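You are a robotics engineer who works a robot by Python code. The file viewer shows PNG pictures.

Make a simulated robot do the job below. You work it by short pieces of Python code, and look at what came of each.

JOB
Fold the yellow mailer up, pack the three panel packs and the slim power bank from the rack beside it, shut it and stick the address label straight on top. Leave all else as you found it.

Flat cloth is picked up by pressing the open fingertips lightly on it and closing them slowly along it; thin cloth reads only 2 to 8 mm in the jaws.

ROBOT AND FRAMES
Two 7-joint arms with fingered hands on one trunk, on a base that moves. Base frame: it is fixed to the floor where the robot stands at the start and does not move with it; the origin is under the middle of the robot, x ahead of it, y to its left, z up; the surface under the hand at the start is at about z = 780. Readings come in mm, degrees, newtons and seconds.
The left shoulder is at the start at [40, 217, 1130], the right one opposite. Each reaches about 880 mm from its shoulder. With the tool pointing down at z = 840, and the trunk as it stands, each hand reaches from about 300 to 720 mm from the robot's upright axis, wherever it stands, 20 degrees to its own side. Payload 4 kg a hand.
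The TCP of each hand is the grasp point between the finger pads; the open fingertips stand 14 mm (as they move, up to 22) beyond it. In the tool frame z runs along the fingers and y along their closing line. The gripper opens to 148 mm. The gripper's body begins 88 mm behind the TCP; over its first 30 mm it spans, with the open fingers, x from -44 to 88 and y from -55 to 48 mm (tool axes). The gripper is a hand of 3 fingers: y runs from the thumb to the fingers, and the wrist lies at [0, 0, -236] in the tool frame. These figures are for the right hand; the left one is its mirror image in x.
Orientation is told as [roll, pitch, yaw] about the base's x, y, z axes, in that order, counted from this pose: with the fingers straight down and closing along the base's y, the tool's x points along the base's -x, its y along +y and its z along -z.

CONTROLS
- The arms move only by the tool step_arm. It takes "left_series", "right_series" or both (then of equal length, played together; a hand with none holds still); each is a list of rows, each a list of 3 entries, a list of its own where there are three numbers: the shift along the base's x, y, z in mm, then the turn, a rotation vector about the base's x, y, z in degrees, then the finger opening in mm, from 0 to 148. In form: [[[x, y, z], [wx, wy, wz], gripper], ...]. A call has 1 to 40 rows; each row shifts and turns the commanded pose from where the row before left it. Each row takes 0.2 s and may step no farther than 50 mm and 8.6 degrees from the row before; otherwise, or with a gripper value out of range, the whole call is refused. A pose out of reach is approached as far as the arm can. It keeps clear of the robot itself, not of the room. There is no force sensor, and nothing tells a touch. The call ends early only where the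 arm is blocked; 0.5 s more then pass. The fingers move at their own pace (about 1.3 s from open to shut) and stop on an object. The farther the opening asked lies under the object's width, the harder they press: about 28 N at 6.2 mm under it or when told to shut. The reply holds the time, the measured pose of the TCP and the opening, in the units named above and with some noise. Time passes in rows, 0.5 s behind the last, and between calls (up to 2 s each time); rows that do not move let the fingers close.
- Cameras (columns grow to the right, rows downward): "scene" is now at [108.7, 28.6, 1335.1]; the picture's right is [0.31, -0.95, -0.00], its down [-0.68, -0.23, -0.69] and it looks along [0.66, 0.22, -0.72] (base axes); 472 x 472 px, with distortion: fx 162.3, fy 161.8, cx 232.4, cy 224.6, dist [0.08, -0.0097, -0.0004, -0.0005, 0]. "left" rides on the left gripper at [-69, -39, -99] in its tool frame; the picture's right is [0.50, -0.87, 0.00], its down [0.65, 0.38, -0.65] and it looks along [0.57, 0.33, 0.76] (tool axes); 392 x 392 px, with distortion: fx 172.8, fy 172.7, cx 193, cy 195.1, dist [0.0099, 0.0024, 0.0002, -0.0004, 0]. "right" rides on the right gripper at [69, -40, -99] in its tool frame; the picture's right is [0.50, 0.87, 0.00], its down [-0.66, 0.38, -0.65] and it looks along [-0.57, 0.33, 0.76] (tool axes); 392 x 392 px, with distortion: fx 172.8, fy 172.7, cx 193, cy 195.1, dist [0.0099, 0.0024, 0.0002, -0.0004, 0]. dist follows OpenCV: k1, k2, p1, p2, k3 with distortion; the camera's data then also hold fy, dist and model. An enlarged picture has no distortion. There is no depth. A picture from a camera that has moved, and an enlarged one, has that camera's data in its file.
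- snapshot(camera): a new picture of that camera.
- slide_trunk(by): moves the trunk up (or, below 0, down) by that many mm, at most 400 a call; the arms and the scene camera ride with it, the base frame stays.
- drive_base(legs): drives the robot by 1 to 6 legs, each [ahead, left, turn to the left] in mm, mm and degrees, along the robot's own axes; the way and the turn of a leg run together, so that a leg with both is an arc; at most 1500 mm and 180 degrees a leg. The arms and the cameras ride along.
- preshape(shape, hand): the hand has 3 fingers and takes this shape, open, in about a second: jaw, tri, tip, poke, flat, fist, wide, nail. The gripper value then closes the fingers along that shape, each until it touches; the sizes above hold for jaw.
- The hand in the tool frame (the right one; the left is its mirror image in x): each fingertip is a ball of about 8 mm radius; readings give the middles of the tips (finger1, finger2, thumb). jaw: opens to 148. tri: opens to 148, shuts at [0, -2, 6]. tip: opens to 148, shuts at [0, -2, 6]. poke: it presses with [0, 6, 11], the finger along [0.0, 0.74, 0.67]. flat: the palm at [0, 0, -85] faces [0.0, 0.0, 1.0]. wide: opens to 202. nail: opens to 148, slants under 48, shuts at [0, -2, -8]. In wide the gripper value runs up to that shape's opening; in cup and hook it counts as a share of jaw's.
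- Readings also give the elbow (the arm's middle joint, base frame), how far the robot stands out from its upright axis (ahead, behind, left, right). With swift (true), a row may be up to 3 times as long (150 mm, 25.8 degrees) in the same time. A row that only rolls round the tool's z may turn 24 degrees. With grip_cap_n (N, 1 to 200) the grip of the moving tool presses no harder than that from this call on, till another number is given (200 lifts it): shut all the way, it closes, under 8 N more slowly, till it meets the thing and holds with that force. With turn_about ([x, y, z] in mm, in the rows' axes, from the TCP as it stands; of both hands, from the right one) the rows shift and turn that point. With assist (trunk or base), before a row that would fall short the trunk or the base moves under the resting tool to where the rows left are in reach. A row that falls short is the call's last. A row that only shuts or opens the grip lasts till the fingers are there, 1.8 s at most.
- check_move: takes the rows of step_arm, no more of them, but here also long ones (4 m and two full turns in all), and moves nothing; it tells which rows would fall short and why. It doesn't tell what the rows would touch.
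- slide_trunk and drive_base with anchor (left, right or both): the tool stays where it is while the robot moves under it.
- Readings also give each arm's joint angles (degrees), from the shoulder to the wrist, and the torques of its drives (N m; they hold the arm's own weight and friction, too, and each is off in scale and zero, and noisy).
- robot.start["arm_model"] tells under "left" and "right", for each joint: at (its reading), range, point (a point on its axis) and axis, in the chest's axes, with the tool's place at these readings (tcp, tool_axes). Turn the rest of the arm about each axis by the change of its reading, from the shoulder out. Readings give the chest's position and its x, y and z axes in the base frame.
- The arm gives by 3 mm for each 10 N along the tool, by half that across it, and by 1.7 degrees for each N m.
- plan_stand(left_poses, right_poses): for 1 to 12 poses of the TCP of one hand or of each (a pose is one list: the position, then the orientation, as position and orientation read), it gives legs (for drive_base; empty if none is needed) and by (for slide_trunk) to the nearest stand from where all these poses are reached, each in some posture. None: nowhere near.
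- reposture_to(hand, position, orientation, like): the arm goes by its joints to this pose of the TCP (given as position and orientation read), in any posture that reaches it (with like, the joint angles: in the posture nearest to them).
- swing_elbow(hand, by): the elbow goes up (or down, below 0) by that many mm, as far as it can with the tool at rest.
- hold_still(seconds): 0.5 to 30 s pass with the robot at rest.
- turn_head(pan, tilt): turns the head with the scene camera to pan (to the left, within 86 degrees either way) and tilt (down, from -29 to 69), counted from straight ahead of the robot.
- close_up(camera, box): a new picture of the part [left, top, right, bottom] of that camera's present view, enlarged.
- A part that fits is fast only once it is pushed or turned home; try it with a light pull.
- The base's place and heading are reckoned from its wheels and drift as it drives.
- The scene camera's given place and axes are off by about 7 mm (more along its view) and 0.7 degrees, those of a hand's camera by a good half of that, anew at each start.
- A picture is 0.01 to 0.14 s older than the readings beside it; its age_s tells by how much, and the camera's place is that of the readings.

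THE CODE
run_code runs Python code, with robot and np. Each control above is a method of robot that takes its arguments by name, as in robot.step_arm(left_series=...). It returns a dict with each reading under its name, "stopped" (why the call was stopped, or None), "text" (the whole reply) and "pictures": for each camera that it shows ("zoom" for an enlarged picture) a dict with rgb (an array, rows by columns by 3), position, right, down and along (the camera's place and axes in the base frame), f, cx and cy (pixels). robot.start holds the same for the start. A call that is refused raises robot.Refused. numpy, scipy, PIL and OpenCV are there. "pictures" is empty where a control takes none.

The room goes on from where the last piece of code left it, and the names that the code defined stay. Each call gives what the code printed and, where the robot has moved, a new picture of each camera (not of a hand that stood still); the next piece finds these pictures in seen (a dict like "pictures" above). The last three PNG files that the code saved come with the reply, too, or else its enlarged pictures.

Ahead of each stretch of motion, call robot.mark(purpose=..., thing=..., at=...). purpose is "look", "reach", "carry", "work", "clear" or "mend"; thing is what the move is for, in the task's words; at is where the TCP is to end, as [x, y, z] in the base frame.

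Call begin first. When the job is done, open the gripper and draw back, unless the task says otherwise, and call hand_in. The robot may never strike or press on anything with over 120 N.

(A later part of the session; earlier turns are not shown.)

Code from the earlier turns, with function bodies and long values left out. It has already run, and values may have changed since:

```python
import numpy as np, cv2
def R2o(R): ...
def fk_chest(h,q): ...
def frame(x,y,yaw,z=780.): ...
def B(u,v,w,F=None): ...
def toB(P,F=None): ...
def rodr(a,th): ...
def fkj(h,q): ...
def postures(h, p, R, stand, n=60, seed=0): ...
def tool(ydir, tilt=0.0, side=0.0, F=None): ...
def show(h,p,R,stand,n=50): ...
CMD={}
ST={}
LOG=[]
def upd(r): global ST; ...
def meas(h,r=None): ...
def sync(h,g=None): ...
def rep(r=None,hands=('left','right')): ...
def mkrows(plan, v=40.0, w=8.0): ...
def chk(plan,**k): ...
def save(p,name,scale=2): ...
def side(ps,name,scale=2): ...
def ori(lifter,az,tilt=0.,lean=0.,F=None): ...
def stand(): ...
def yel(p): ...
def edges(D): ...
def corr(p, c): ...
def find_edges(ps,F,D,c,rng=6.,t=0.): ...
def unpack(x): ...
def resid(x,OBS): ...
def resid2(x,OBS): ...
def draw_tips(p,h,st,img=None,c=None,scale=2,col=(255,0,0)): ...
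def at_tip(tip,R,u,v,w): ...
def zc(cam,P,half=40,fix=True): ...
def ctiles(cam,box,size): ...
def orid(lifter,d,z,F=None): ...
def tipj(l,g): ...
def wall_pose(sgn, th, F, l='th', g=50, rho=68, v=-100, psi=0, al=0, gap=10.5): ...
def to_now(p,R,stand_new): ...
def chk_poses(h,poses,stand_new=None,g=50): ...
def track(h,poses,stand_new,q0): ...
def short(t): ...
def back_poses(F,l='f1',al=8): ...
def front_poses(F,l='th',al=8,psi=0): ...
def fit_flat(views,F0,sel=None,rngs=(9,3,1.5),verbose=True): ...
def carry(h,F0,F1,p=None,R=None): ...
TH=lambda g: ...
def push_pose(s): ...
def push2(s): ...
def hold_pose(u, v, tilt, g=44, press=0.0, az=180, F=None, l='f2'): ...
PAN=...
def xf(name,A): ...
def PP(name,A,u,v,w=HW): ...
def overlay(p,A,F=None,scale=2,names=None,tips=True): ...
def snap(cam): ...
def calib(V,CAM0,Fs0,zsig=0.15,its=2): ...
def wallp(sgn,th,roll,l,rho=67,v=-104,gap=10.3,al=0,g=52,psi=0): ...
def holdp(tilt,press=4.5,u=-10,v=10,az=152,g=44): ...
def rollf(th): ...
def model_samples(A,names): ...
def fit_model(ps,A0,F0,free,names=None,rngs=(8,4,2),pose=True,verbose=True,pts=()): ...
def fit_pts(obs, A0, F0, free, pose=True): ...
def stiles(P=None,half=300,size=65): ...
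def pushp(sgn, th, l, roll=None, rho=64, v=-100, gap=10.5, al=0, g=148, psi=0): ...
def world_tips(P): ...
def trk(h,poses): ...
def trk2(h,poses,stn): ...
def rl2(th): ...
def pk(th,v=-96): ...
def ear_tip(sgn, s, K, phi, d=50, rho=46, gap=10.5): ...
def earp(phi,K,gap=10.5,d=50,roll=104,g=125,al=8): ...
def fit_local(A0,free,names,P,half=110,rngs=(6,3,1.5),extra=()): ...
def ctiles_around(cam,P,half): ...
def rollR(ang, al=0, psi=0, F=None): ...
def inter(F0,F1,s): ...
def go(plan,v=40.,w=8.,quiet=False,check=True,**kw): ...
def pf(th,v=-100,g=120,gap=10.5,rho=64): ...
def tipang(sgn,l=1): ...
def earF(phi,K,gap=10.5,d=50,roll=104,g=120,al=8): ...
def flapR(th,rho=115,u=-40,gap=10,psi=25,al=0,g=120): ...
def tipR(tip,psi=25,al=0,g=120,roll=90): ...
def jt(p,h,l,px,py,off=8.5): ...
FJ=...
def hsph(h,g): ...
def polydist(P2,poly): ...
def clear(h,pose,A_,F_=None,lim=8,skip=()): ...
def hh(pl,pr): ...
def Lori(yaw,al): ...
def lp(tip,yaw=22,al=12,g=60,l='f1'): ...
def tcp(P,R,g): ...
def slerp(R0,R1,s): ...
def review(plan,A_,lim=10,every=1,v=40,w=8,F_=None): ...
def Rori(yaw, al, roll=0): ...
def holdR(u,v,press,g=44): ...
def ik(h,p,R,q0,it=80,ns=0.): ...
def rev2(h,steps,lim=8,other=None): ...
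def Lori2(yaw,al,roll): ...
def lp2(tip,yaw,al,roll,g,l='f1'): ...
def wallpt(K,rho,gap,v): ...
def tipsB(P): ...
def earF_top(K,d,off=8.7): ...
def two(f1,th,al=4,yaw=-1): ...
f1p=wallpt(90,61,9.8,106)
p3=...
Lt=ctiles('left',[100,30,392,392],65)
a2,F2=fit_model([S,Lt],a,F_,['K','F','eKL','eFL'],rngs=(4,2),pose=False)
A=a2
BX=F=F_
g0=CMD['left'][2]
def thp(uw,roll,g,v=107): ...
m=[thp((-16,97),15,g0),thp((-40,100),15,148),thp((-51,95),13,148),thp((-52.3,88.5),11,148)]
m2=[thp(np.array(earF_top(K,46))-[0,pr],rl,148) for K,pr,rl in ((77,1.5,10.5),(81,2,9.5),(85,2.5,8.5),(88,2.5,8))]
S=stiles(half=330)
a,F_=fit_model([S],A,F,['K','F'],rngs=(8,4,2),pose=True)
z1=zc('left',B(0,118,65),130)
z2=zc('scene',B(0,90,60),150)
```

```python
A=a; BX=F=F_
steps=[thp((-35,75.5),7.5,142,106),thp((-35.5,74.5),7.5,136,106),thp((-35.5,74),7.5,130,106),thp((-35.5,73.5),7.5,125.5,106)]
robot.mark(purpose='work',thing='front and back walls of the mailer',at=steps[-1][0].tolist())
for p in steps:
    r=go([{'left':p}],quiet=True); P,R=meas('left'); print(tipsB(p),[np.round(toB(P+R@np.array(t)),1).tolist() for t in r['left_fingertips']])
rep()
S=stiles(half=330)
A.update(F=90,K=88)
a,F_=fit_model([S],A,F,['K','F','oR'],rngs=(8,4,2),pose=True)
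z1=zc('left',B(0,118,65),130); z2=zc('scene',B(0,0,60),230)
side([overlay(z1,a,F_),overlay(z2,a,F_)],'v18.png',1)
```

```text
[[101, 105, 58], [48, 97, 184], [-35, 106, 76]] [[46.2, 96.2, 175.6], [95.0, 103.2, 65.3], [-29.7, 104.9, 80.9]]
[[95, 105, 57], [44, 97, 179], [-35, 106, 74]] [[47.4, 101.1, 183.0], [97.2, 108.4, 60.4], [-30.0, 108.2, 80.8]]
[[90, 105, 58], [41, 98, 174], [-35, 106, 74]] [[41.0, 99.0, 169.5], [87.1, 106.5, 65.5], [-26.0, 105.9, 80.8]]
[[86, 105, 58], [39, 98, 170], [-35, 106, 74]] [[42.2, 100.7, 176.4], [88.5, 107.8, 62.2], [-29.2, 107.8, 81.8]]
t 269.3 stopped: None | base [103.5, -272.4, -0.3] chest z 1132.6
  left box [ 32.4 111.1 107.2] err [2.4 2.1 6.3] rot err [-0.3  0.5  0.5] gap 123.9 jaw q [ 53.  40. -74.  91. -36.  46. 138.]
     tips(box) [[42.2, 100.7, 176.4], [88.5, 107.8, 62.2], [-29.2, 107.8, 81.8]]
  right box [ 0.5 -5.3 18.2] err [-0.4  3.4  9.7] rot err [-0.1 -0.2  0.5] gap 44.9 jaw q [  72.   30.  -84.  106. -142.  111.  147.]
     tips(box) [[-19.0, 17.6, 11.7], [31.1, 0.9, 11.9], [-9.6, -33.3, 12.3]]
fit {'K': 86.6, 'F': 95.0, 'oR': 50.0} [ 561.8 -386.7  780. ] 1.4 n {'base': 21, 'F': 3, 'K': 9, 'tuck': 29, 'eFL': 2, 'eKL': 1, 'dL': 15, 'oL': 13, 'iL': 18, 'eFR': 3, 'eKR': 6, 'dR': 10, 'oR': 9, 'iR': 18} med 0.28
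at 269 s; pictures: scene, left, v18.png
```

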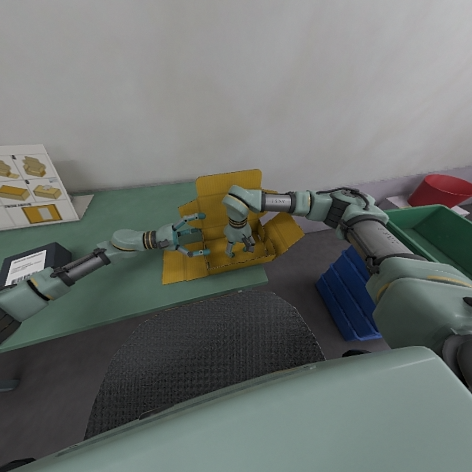

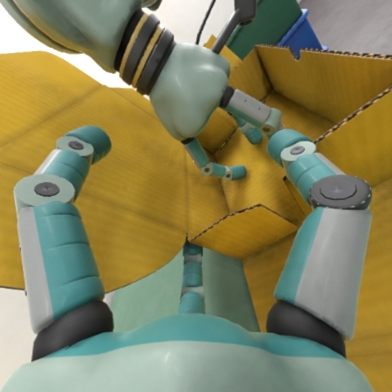

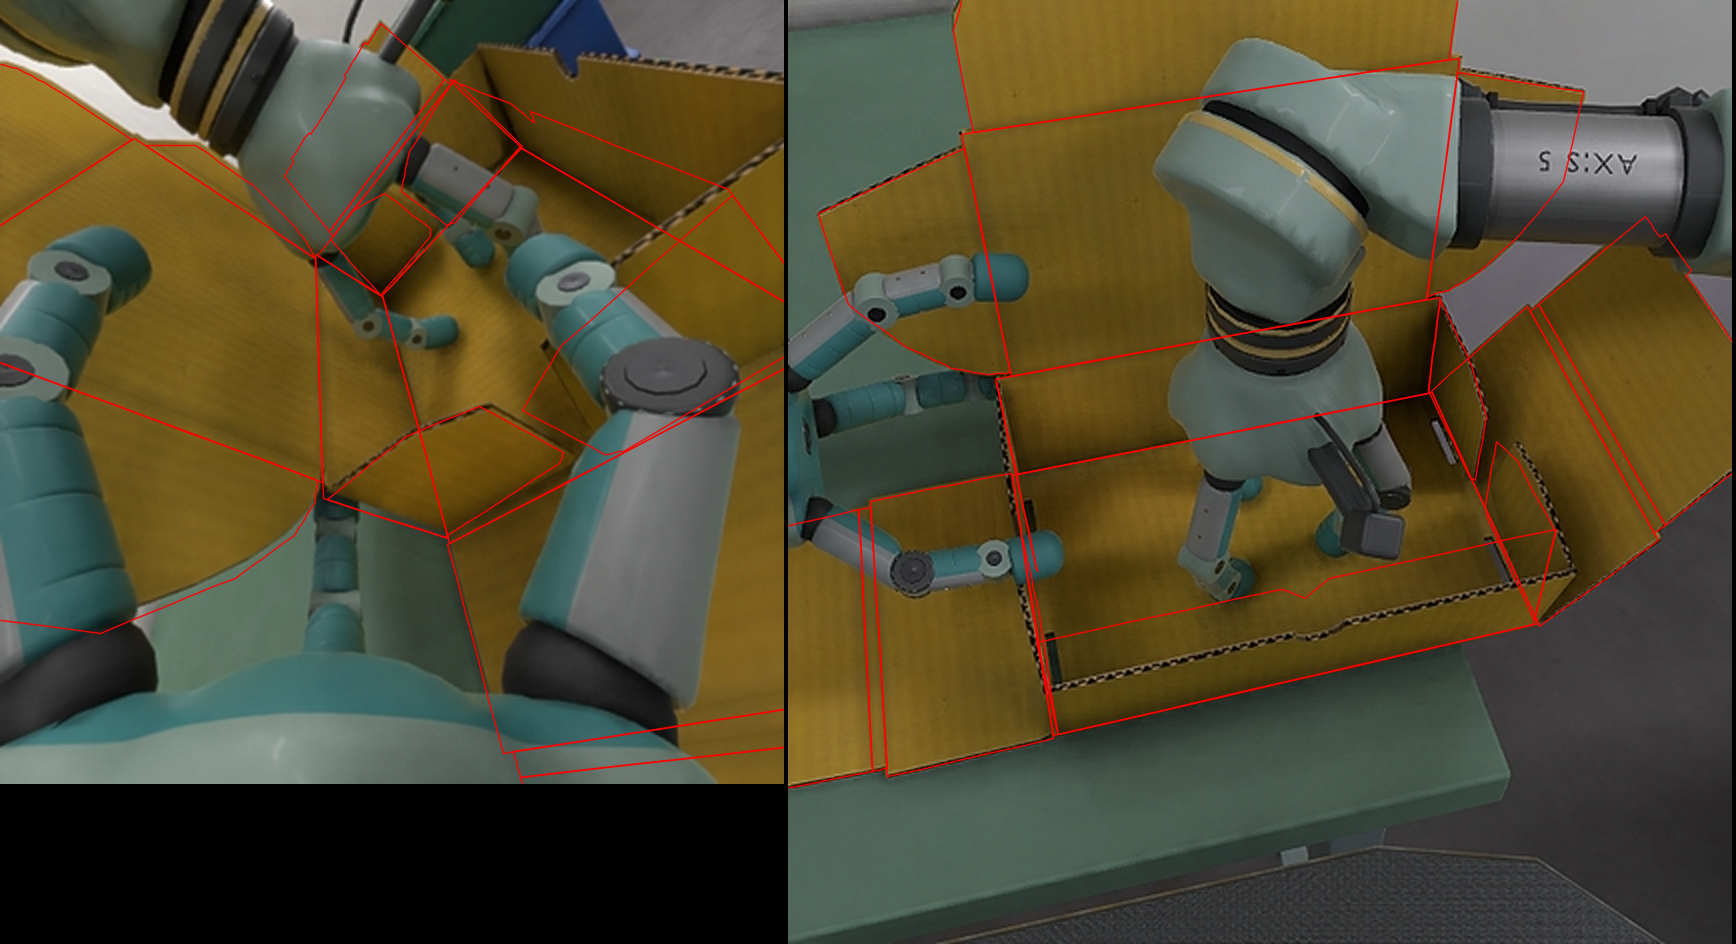

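```python
a['F']=83
a,F_=fit_model([S],a,F_,['K','F'],rngs=(5,3,2),pose=True); A=a; BX=F=F_
def wrench(h,r0,r1):
    q=np.array(r1[h+'_joint angles']); pp,RR,pts,ax=fkj(h,q); J=np.vstack([np.cross(ax,(pp-pts)/1000).T,ax.T])
    dt=np.array(r1[h+'_joint torques'])-np.array(r0[h+'_joint torques'])
    W=np.linalg.lstsq(J.T,dt,rcond=None)[0]; return np.round(dt,1),np.round(W[:3],1),np.round(W[3:],2)
for r_ in LOG[-8:]: print(r_['time_s'],r_['left_finger_gap'],r_['left_joint torques'],r_['left_fingertips'])
print(wrench('left',LOG[-5],LOG[-1])); print(wrench('left',LOG[-7],LOG[-1]))
z2=zc('scene',B(-20,-110,50),90); z1=zc('left',B(-40,118,70),50)
side([overlay(z1,A,F),overlay(z2,A,F)],'v19.png',1)
```

```text
fit {'K': 86.7, 'F': 78.0} [ 561.8 -386.8  780. ] 1.4 n {'base': 21, 'K': 9, 'tuck': 29, 'eFL': 1, 'eKL': 1, 'dL': 15, 'oL': 13, 'iL': 18, 'eFR': 3, 'eKR': 6, 'dR': 10, 'oR': 9, 'iR': 18} med 0.3
258.5 148.0 [18.32, 1.44, 5.91, 2.56, 0.77, 0.31, 0.11] [[-70.9, 41.2, 6.5], [70.8, 41.3, 6.1], [0.0, -81.3, 6.2]]
260.8 147.7 [17.12, 2.65, 6.23, 3.55, 0.67, 0.63, 0.06] [[-70.9, 41.2, 6.5], [70.8, 41.3, 6.1], [0.0, -81.3, 6.2]]
262.8 122.8 [16.02, 2.94, 3.76, 3.26, -0.13, 0.4, -0.08] [[-60.3, 35.3, 5.4], [62.4, 36.4, 5.5], [-0.1, -66.8, 6.4]]
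265.8 148.0 [15.05, 2.93, 5.71, 2.39, 0.32, 0.33, -0.02] [[-71.2, 40.8, 6.2], [71.6, 41.2, 5.5], [-0.3, -82.9, 5.6]]
266.6 133.1 [15.42, 4.14, 5.75, 2.63, 0.13, 0.37, 0.02] [[-58.6, 34.5, 10.1], [62.2, 36.9, 9.5], [-0.1, -72.2, 8.1]]
267.6 134.1 [11.58, 3.91, 1.93, 3.6, -1.07, 0.49, -0.34] [[-66.0, 37.5, 6.6], [66.5, 37.7, 6.5], [0.0, -72.6, 6.5]]
268.4 119.9 [12.09, 4.01, 2.64, 3.16, -0.46, 0.45, -0.06] [[-55.5, 32.6, 8.1], [58.5, 34.6, 7.1], [0.5, -63.7, 7.7]]
269.3 123.9 [7.85, 3.8, -0.83, 3.72, -1.78, 0.66, -0.47] [[-60.9, 35.4, 5.8], [62.5, 35.3, 5.6], [0.2, -66.4, 5.5]]
(array([-7.2,  0.9, -6.5,  1.3, -2.1,  0.3, -0.4]), array([-14.9,   1.1,  -9.4]), array([ 0.3, -0.6,  1.9]))
(array([-9.3,  1.2, -7.1,  0.2, -2.4,  0. , -0.5]), array([-13.6,   1.7, -15.1]), array([-1.3, -0.9,  1.9]))
at 269 s; pictures: v19.png
```

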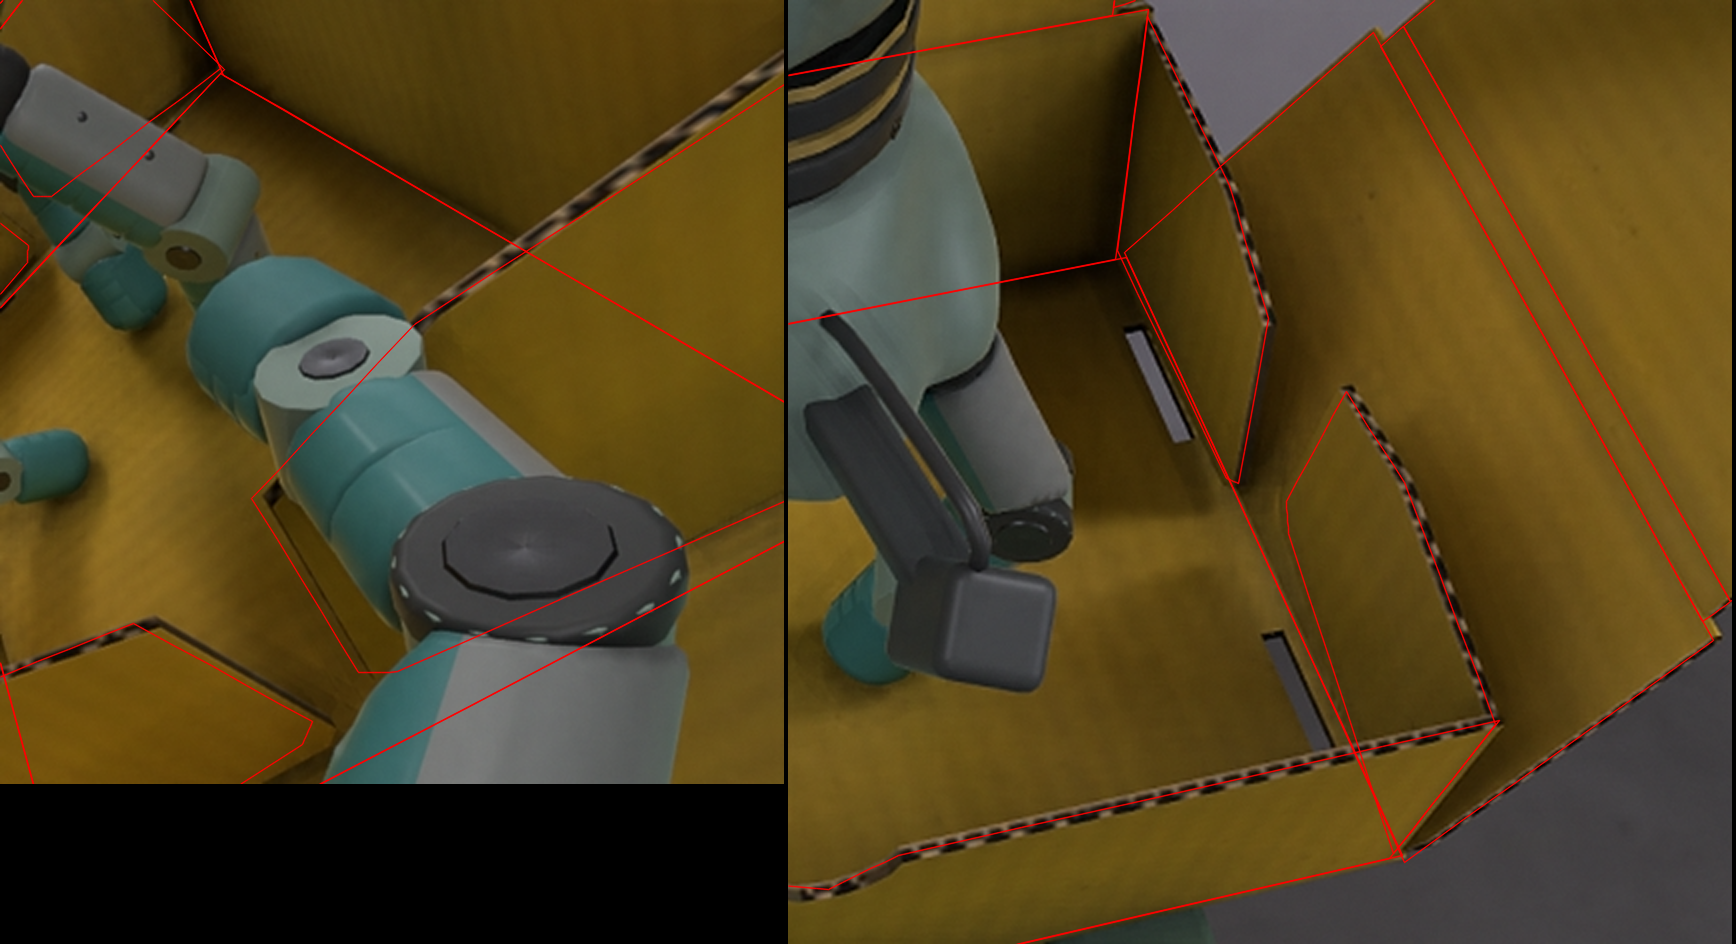

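```python
g0=CMD['left'][2]
p=[thp((-30,72),7,g0,106),thp((-25,70.5),6.5,g0,106)]
robot.mark(purpose='mend',thing='front wall of the mailer (by its left ear)',at=p[-1][0].tolist())
r=go([{'left':q} for q in p])
S=stiles(half=330)
for f0 in (83,87):
    a,F_=fit_model([S],dict(A,F=f0,K=80),F,['K','F'],rngs=(6,3,2),pose=True)
print(wrench('left',LOG[-6],LOG[-1]))
z2=zc('scene',B(0,0,60),200)
side([overlay(z2,a,F_)],'v20.png',1)
```

```text
t 270.4 stopped: None | base [103.4, -272.4, -0.3] chest z 1132.5
  left box [ 40.9 110.3 106.9] err [1.  1.4 7.8] rot err [-0.4  0.8  0.4] gap 126.0 jaw q [ 53.  39. -74.  89. -36.  48. 136.]
     tips(box) [[49.9, 100.0, 176.3], [97.5, 106.9, 64.7], [-24.7, 106.2, 78.4]]
  right box [ 0.9 -5.3 18.2] err [-0.1  3.5  9.7] rot err [ 0.2 -0.2  0.6] gap 45.6 jaw q [  72.   30.  -84.  106. -142.  111.  147.]
     tips(box) [[-18.7, 17.6, 11.8], [31.4, 0.9, 11.9], [-9.2, -33.3, 12.1]]
fit {'K': 78.4, 'F': 82.8} [ 561.9 -386.9  780. ] 1.5 n {'base': 20, 'F': 18, 'K': 7, 'lid': 1, 'tuck': 29, 'eFL': 2, 'eKL': 2, 'dL': 14, 'oL': 12, 'iL': 20, 'eFR': 4, 'eKR': 6, 'dR': 8, 'oR': 9, 'iR': 18} med 0.29
fit {'K': 78.4, 'F': 84.0} [ 561.9 -386.8  780. ] 1.5 n {'base': 20, 'F': 1, 'K': 7, 'lid': 1, 'tuck': 29, 'eFL': 1, 'eKL': 2, 'dL': 14, 'oL': 12, 'iL': 20, 'eFR': 1, 'eKR': 6, 'dR': 8, 'oR': 9, 'iR': 17} med 0.38
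(array([-6.7, -0.2, -5.7,  0.8, -2.2,  0.2, -0.5]), array([-10. ,  -0.6, -10.7]), array([-0.5, -0.7,  0.9]))
at 270 s; pictures: scene, left, v20.png
```

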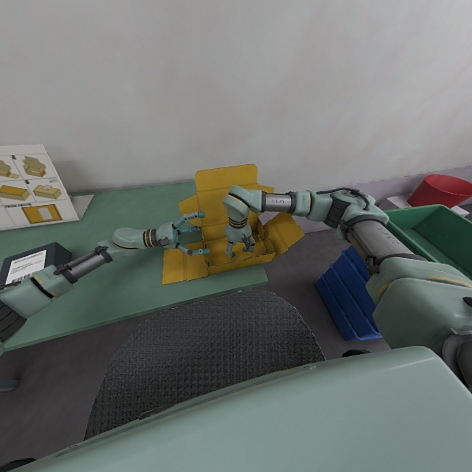

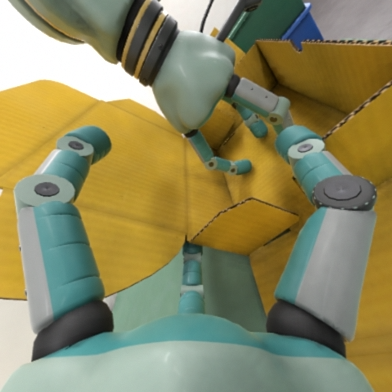

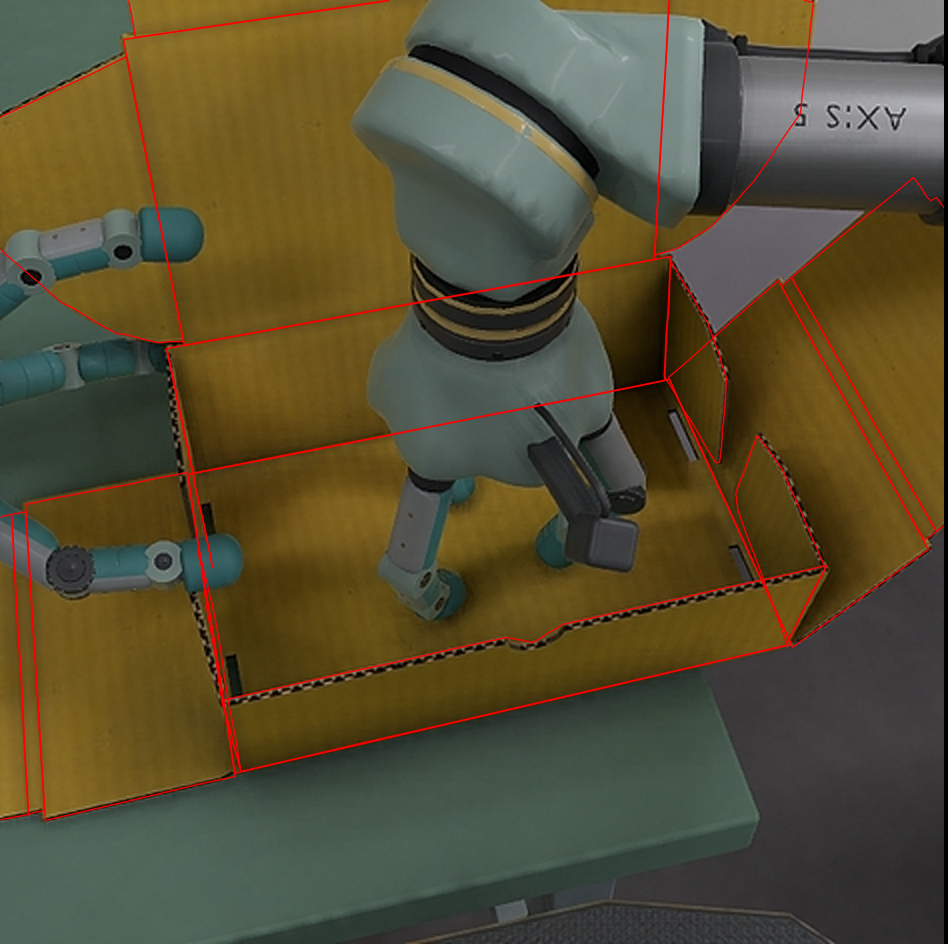

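```python
p0,R0,g0=CMD['left']; up=BX['R'][:,2]
robot.mark(purpose='work',thing='front and back walls of the mailer',at=(p0-8.5*up).tolist())
r=go([{'left':(p0-5*up,R0,g0)},{'left':(p0-8.5*up,R0,111.)}])
S=stiles(half=330)
for f0 in (84,89):
    a,F_=fit_model([S],dict(A,F=f0,K=87),F,['K','F'],rngs=(6,3,2),pose=True)
print(wrench('left',LOG[-7],LOG[-1]))
z2=zc('scene',B(0,0,60),200)
side([overlay(z2,a,F_)],'v21.png',1)
```

```text
t 271.5 stopped: None | base [103.4, -272.4, -0.3] chest z 1132.5
  left box [ 41.  111.9  94.9] err [1.1 3.  4.3] rot err [-0.3  0.3  0.3] gap 114.3 jaw q [ 52.  39. -74.  88. -36.  49. 134.]
     tips(box) [[47.8, 101.2, 153.4], [94.9, 107.1, 54.6], [-10.9, 106.6, 71.8]]
  right box [ 0.9 -5.4 18.5] err [-0.1  3.4 10. ] rot err [-0.  -0.1  0.5] gap 43.6 jaw q [  73.   30.  -84.  106. -142.  111.  147.]
     tips(box) [[-18.7, 17.5, 12.1], [31.4, 0.7, 12.1], [-9.3, -33.5, 12.6]]
fit {'K': 86.7, 'F': 86.0} [ 562.4 -386.6  780. ] 1.6 n {'base': 4, 'F': 9, 'K': 8, 'tuck': 6, 'eKL': 1, 'dL': 4, 'oL': 13, 'iL': 19, 'eFR': 3, 'eKR': 2, 'oR': 10, 'iR': 16} med 0.29
fit {'K': 86.8, 'F': 87.6} [ 562.4 -386.8  780. ] 1.6 n {'base': 4, 'F': 14, 'K': 9, 'tuck': 6, 'eKL': 1, 'dL': 4, 'oL': 13, 'iL': 19, 'eFR': 3, 'eKR': 2, 'oR': 10, 'iR': 16} med 0.33
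(array([-2.7, -0.7, -2.2,  1.1, -0.7,  0.1, -0.2]), array([-6.4, -1.4, -2.9]), array([-0. , -0.3,  0.9]))
at 273 s; pictures: scene, left, v21.png
```

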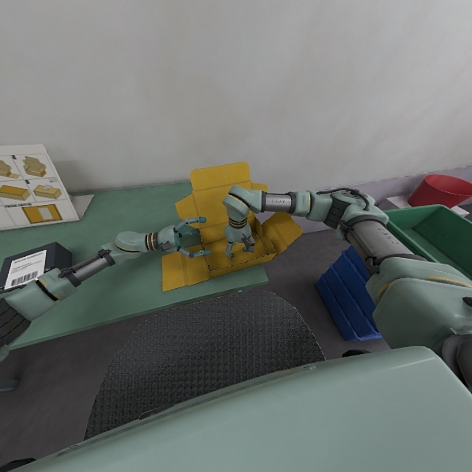

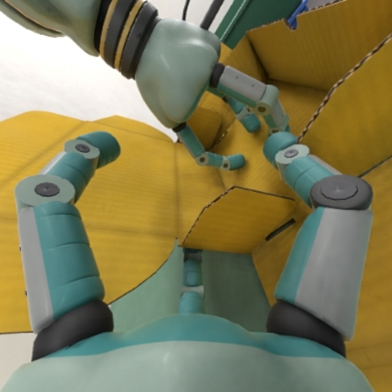

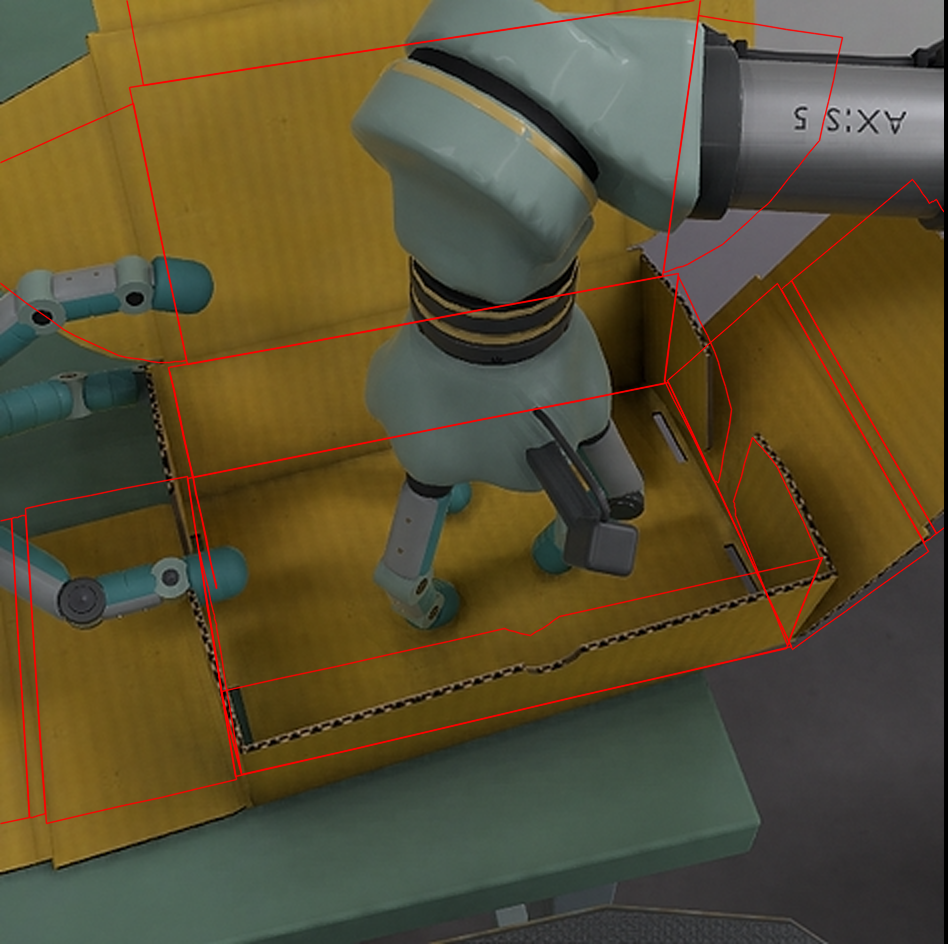

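```python
S=stiles(half=330)
best=None
a,F_=fit_model([S],dict(A,F=76,K=72),frame(555.5,-383,6.0),['K','F','oR'],rngs=(12,8,4,2),pose=True)
a,F_=fit_model([S],a,F_,['K','F','oR','eKR','eFR','lid'],rngs=(4,2),pose=True)
A=a; BX=F=F_
r=upd(robot.hold_still(seconds=0.5)) if False else None
rep()
z2=zc('scene',B(0,0,60),260); z1=zc('left',B(0,118,45),130)
side([overlay(z1,a,F_),overlay(z2,a,F_)],'v22.png',1)
```

```text
fit {'K': 70.4, 'F': 72.0, 'oR': 49.4} [ 556.8 -384.   780. ] 5.7 n {'base': 23, 'F': 4, 'K': 6, 'tuck': 23, 'eFL': 2, 'eKL': 1, 'dL': 15, 'oL': 12, 'iL': 23, 'eFR': 2, 'eKR': 6, 'dR': 7, 'oR': 9, 'iR': 15} med 0.26
fit {'K': 71.1, 'F': 71.8, 'oR': 49.4, 'eKR': 90.0, 'eFR': 89.8, 'lid': 0.7} [ 556.8 -384.1  780. ] 5.7 n {'base': 23, 'F': 4, 'K': 6, 'tuck': 23, 'eFL': 2, 'eKL': 1, 'dL': 15, 'oL': 12, 'iL': 23, 'eFR': 5, 'eKR': 8, 'dR': 7, 'oR': 9, 'iR': 15} med 0.23
t 271.5 stopped: None | base [103.4, -272.4, -0.3] chest z 1132.5
  left box [ 53.9 105.3  94.9] err [1.3 2.9 4.3] rot err [-0.3  0.3  0.3] gap 114.3 jaw q [ 52.  39. -74.  88. -36.  49. 134.]
     tips(box) [[59.8, 94.2, 153.4], [107.3, 96.6, 54.6], [1.8, 103.9, 71.8]]
  right box [ 5.2 -8.7 18.5] err [ 0.1  3.4 10. ] rot err [-0.  -0.1  0.5] gap 43.6 jaw q [  73.   30.  -84.  106. -142.  111.  147.]
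     tips(box) [[-12.6, 15.7, 12.1], [36.1, -4.8, 12.1], [-7.0, -35.9, 12.6]]
at 273 s; pictures: v22.png
```

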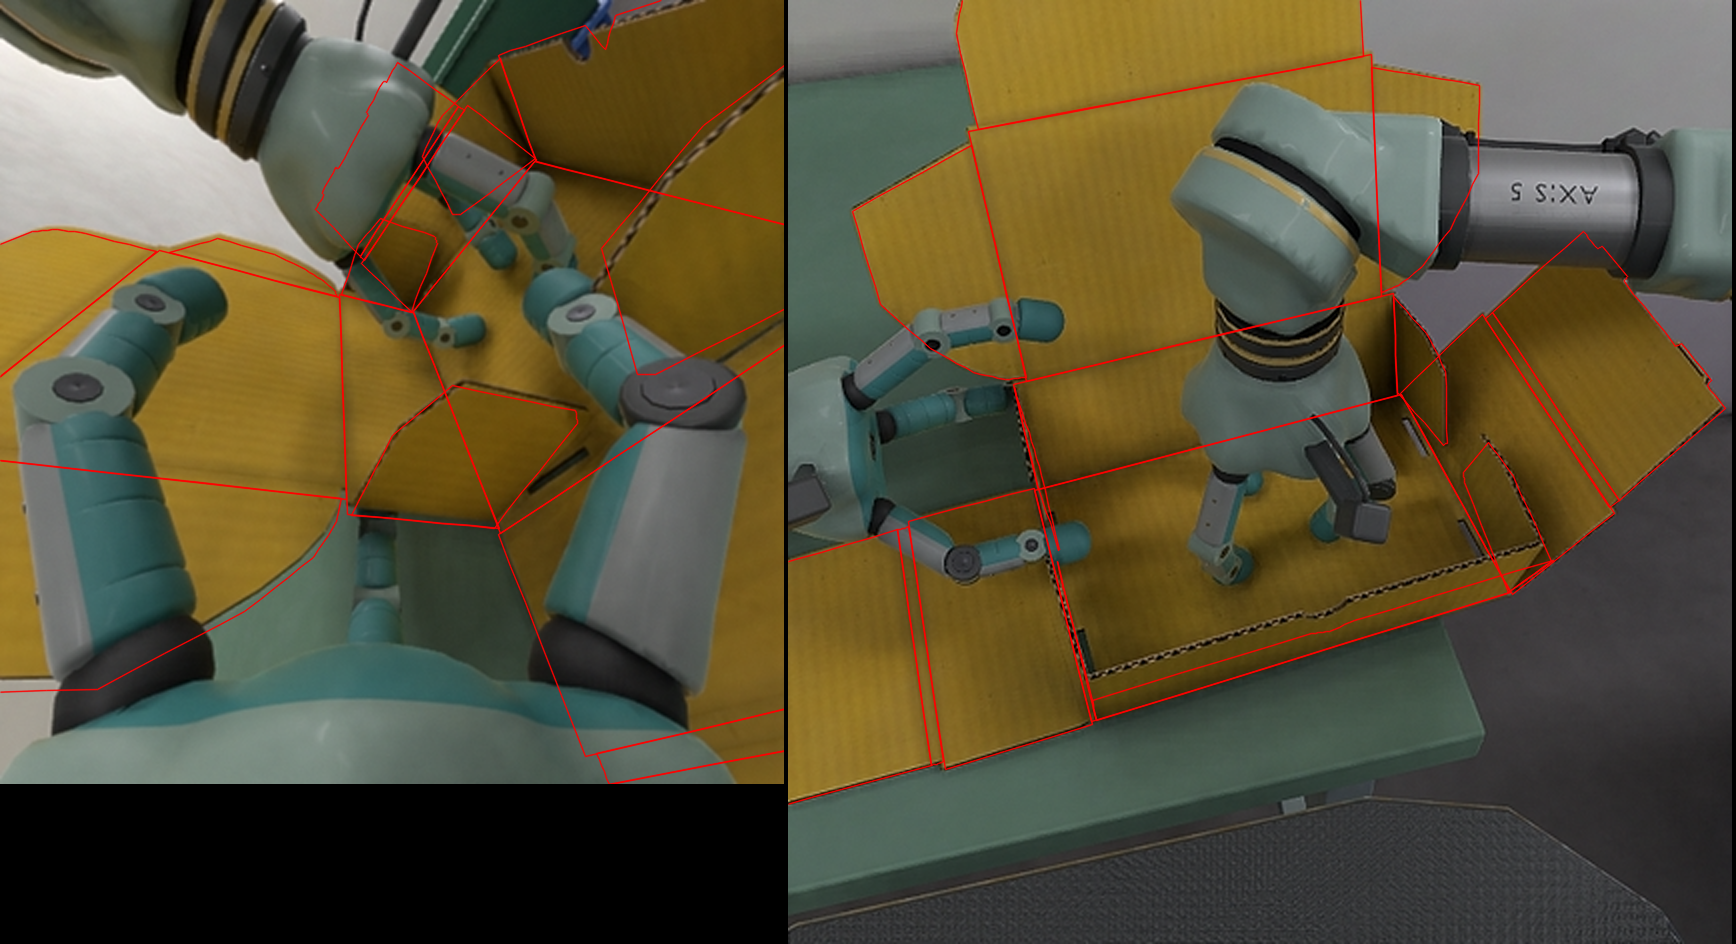

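```python
A['F']=78
RW=Lori2(0,8,0); g0=CMD['left'][2]
pl=[{'left':tcp((48,140,96),slerp(CMD['left'][1],RW,0.4),g0)},{'left':tcp((1,146,76),RW,g0)}]
review(pl,A,lim=8)
robot.mark(purpose='mend',thing='front and back walls of the mailer',at=pl[-1]['left'][0].tolist())
go(pl,quiet=True,v=30)
r=upd(robot.preshape(shape='wide',hand='left')); CMD['left'][2]=202.; rep()
print(r['left_fingertips'])
pL=snap('left'); ST_f=ST
z2=zc('scene',B(0,150,70),150)
side([cv2.resize(pL['rgb'],None,fx=2.5,fy=2.5,interpolation=cv2.INTER_CUBIC),overlay(z2,A,F)],'v23.png',1)
```

```text
left 3 rows
   0 [48, 140, 96]  [52, 44, -75, 90, -34, 48, 130] f1.tip/K:7 f1.tip/eKL:7
   1 [24, 143, 86]  [51, 47, -78, 97, -32, 41, 128] 
   2 [1, 146, 76]  [50, 50, -80, 103, -29, 34, 126] 
every row is in reach
t 275.3 stopped: None | base [103.5, -272.4, -0.3] chest z 1131.7
  left box [  1.  147.2  78.1] err [0.  1.2 2.1] rot err [-0.2  0.   0.7] gap 192.1 wide q [ 46.  50. -74. 105. -37.  34. 133.]
     tips(box) [[1.2, 143.8, 188.7], [95.1, 166.8, 25.4], [-88.3, 161.5, 28.1]]
  right box [ 5.8 -8.3 18.8] err [ 0.7  3.7 10.3] rot err [ 0.1 -0.1  0.4] gap 42.5 jaw q [  72.   30.  -84.  106. -142.  111.  147.]
     tips(box) [[-9.9, 13.3, 13.0], [35.8, -5.1, 13.4], [-6.7, -34.8, 12.9]]
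[[-95.2, 55.1, -11.6], [94.5, 54.3, -11.2], [0.1, -103.0, -8.5]]
at 275 s; pictures: scene, right, left, v23.png
```

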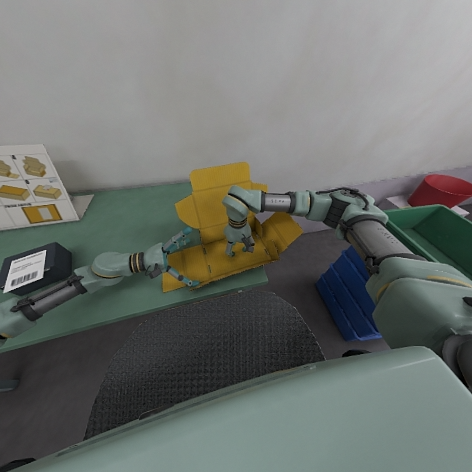

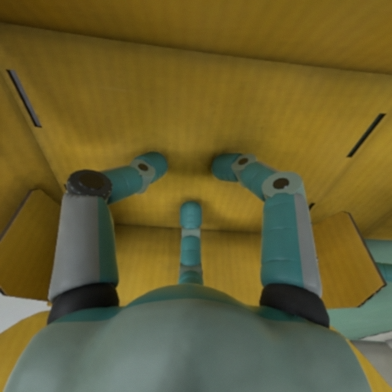

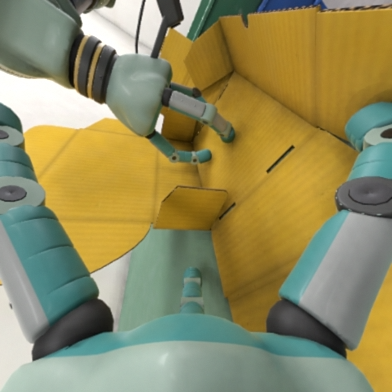

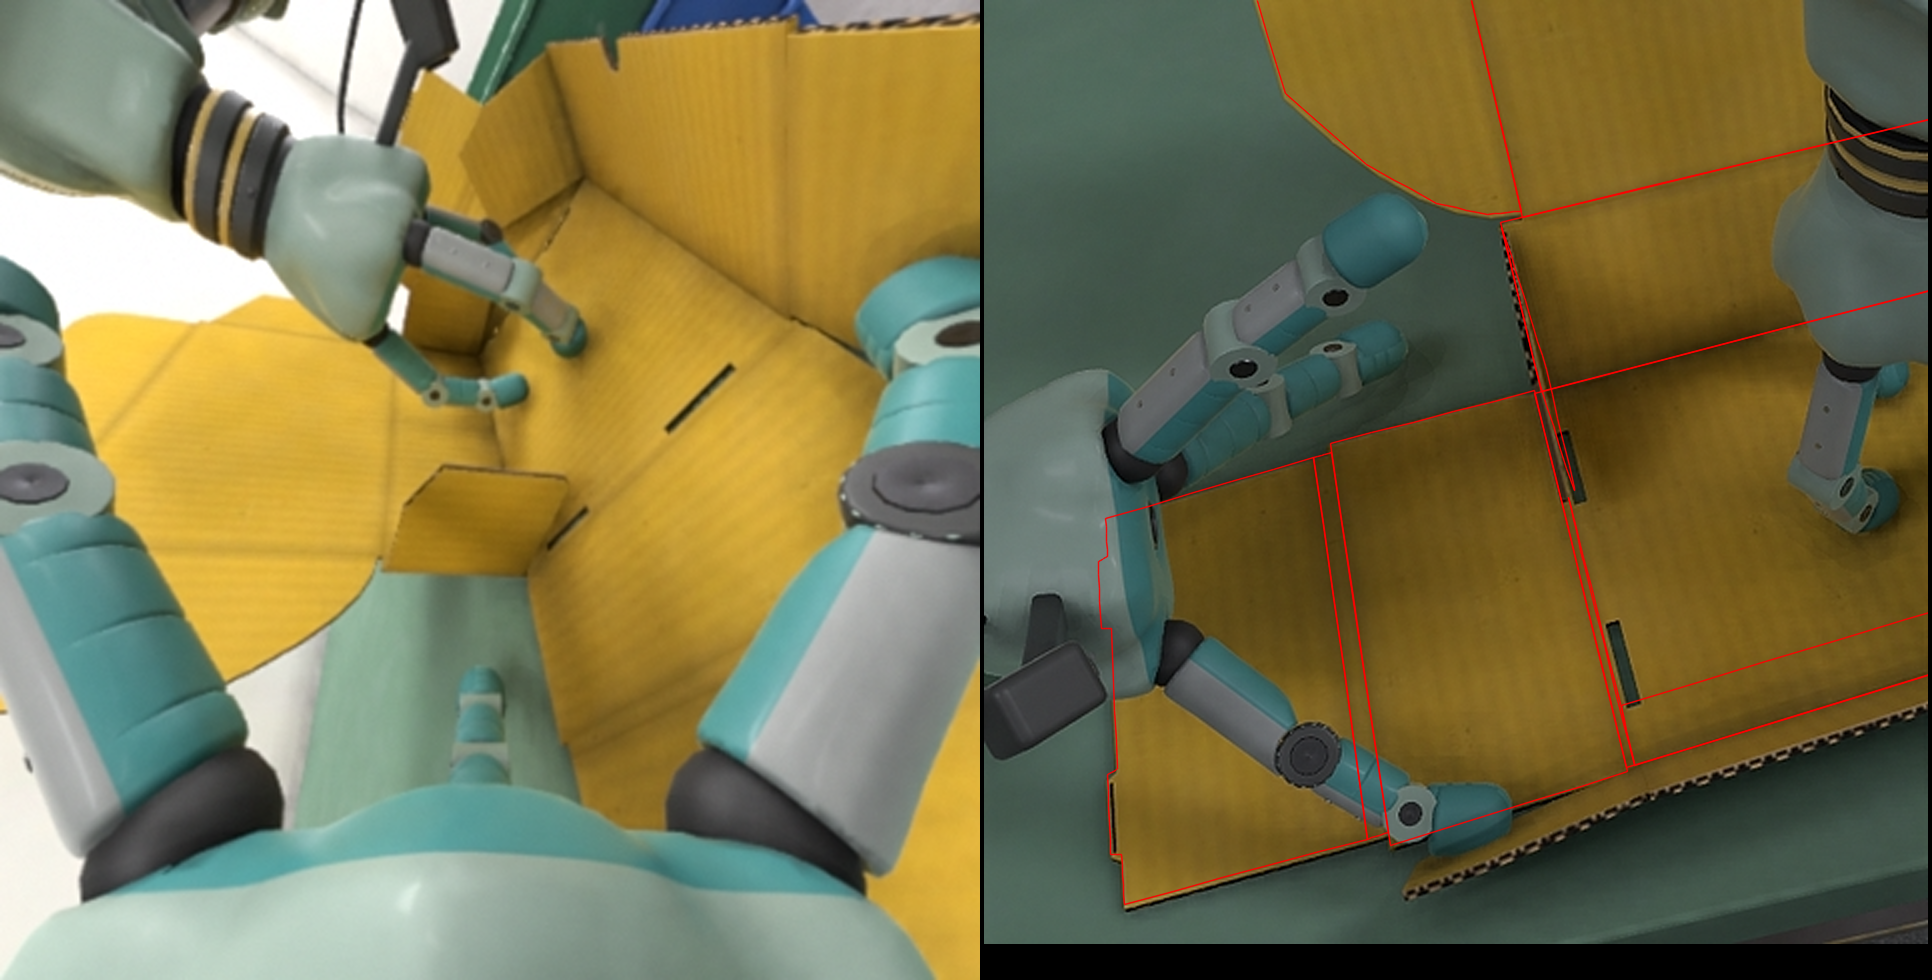

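```python
S=stiles(half=330)
a,F_=fit_model([S],dict(A,F=58,eFL=0),F,['K','oR'],names=[n for n in PAN if n not in ('F','eFL','eFR')],rngs=(6,4,2),pose=True)
a,_=fit_pts([(z2,(1408-984)/2,897/2,'eFL',-134,190.1),(z2,(1478-984)/2,868/2,'eFL',-146.5,165.5)],a,F_,['F','eFL'],pose=False)
a,F_=fit_model([S],a,F_,['F','eFL','eFR'],rngs=(6,4,2),pose=False)
A=a; BX=F=F_
print('wide joints',jt(pL,'left','f2',25,483),jt(pL,'left','f2',0,335,7.5),jt(pL,'left','th',927,481),jt(pL,'left','th',960,333,7.5))
z2=zc('scene',B(0,20,60),260)
side([overlay(z2,A,F)],'v24.png',1)
```

```text
fit {'K': 71.7, 'oR': 49.5} [ 556.7 -384.7  780. ] 6.1 n {'base': 28, 'K': 6, 'tuck': 22, 'dL': 17, 'oL': 8, 'sL': 1, 'iL': 17, 'eKR': 9, 'dR': 7, 'oR': 7, 'iR': 16} med 0.26
pts {'F': 58.6, 'eFL': -6.6} [ 556.7 -384.7  780. ] 6.1 res [-0.9  0.   2.5 -0.4]
fit {'F': 58.9, 'eFL': -6.0, 'eFR': 87.5} [ 556.7 -384.7  780. ] 6.1 n {'base': 28, 'F': 1, 'K': 6, 'tuck': 22, 'eFL': 3, 'dL': 17, 'oL': 8, 'sL': 1, 'iL': 17, 'eFR': 6, 'eKR': 8, 'dR': 7, 'oR': 6, 'iR': 15} med 0.25
wide joints (np.float64(75.4), np.float64(-55.0)) (np.float64(97.1), np.float64(-27.3)) (np.float64(77.7), np.float64(-55.7)) (np.float64(99.3), np.float64(-28.9))
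at 275 s; pictures: v24.png
```

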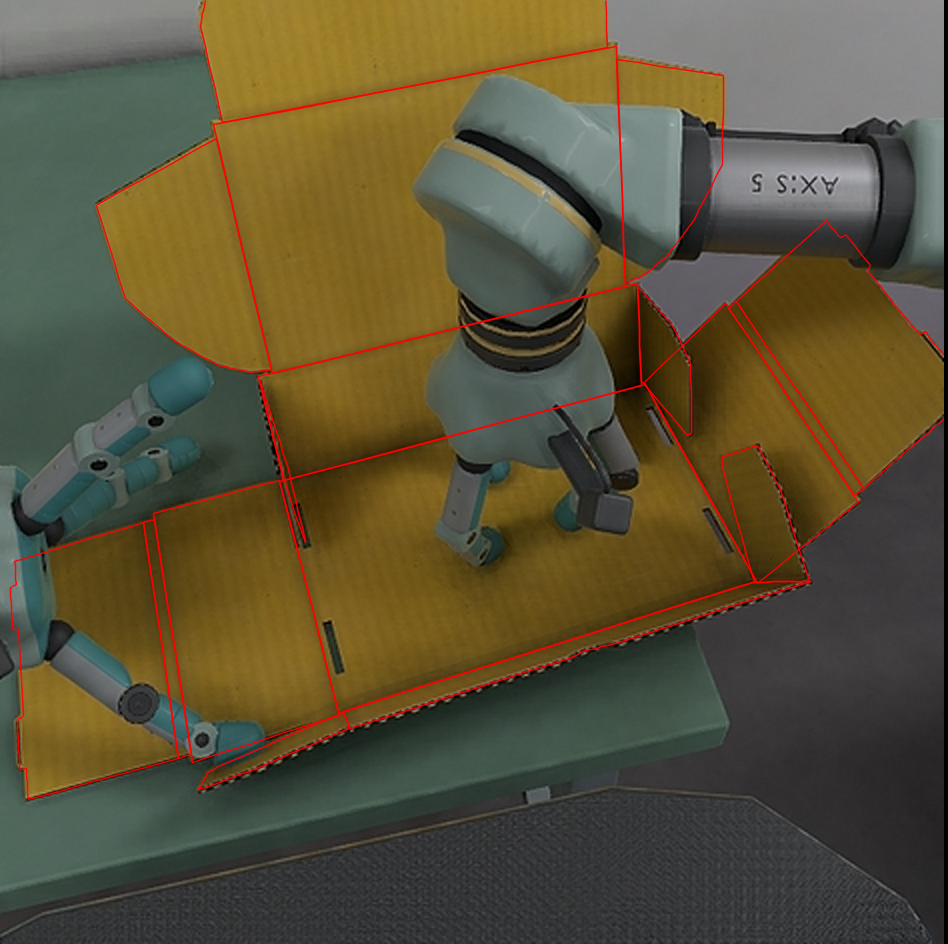

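```python
FJ[4]=[[76,-55],[98,-28],[109,-12]]
RW=Lori2(0,8,0)
pl=[{'left':tcp((3,170,75),RW,202)},{'left':tcp((0,192,72),RW,202)}]
robot.mark(purpose='mend',thing='front left ear of the mailer',at=pl[-1]['left'][0].tolist())
r=go(pl,v=25)
S=stiles(half=330)
z2=zc('scene',B(-30,120,50),150); z1=zc('left',B(-30,118,45),150)
side([overlay(z1,dict(A,F=62,eFL=45),F),overlay(z2,dict(A,F=62,eFL=45),F)],'v25.png',1)
```

```text
t 276.6 stopped: None | base [103.4, -272.4, -0.3] chest z 1130.0
  left box [ -0.9 195.   74. ] err [-0.9  3.   2. ] rot err [-0.3 -0.2  0. ] gap 202.2 wide q [ 41.  55. -69. 104. -37.  41. 128.]
     tips(box) [[-1.1, 192.8, 184.5], [94.8, 214.0, 22.1], [-96.5, 216.0, 20.9]]
  right box [ 6.3 -7.9 16.8] err [1.2 3.5 8.3] rot err [-0.  -0.3  0.2] gap 43.3 jaw q [  73.   30.  -84.  106. -142.  111.  147.]
     tips(box) [[-9.2, 14.8, 11.4], [36.4, -5.0, 11.5], [-6.5, -34.3, 10.9]]
at 277 s; pictures: scene, left, v25.png
```

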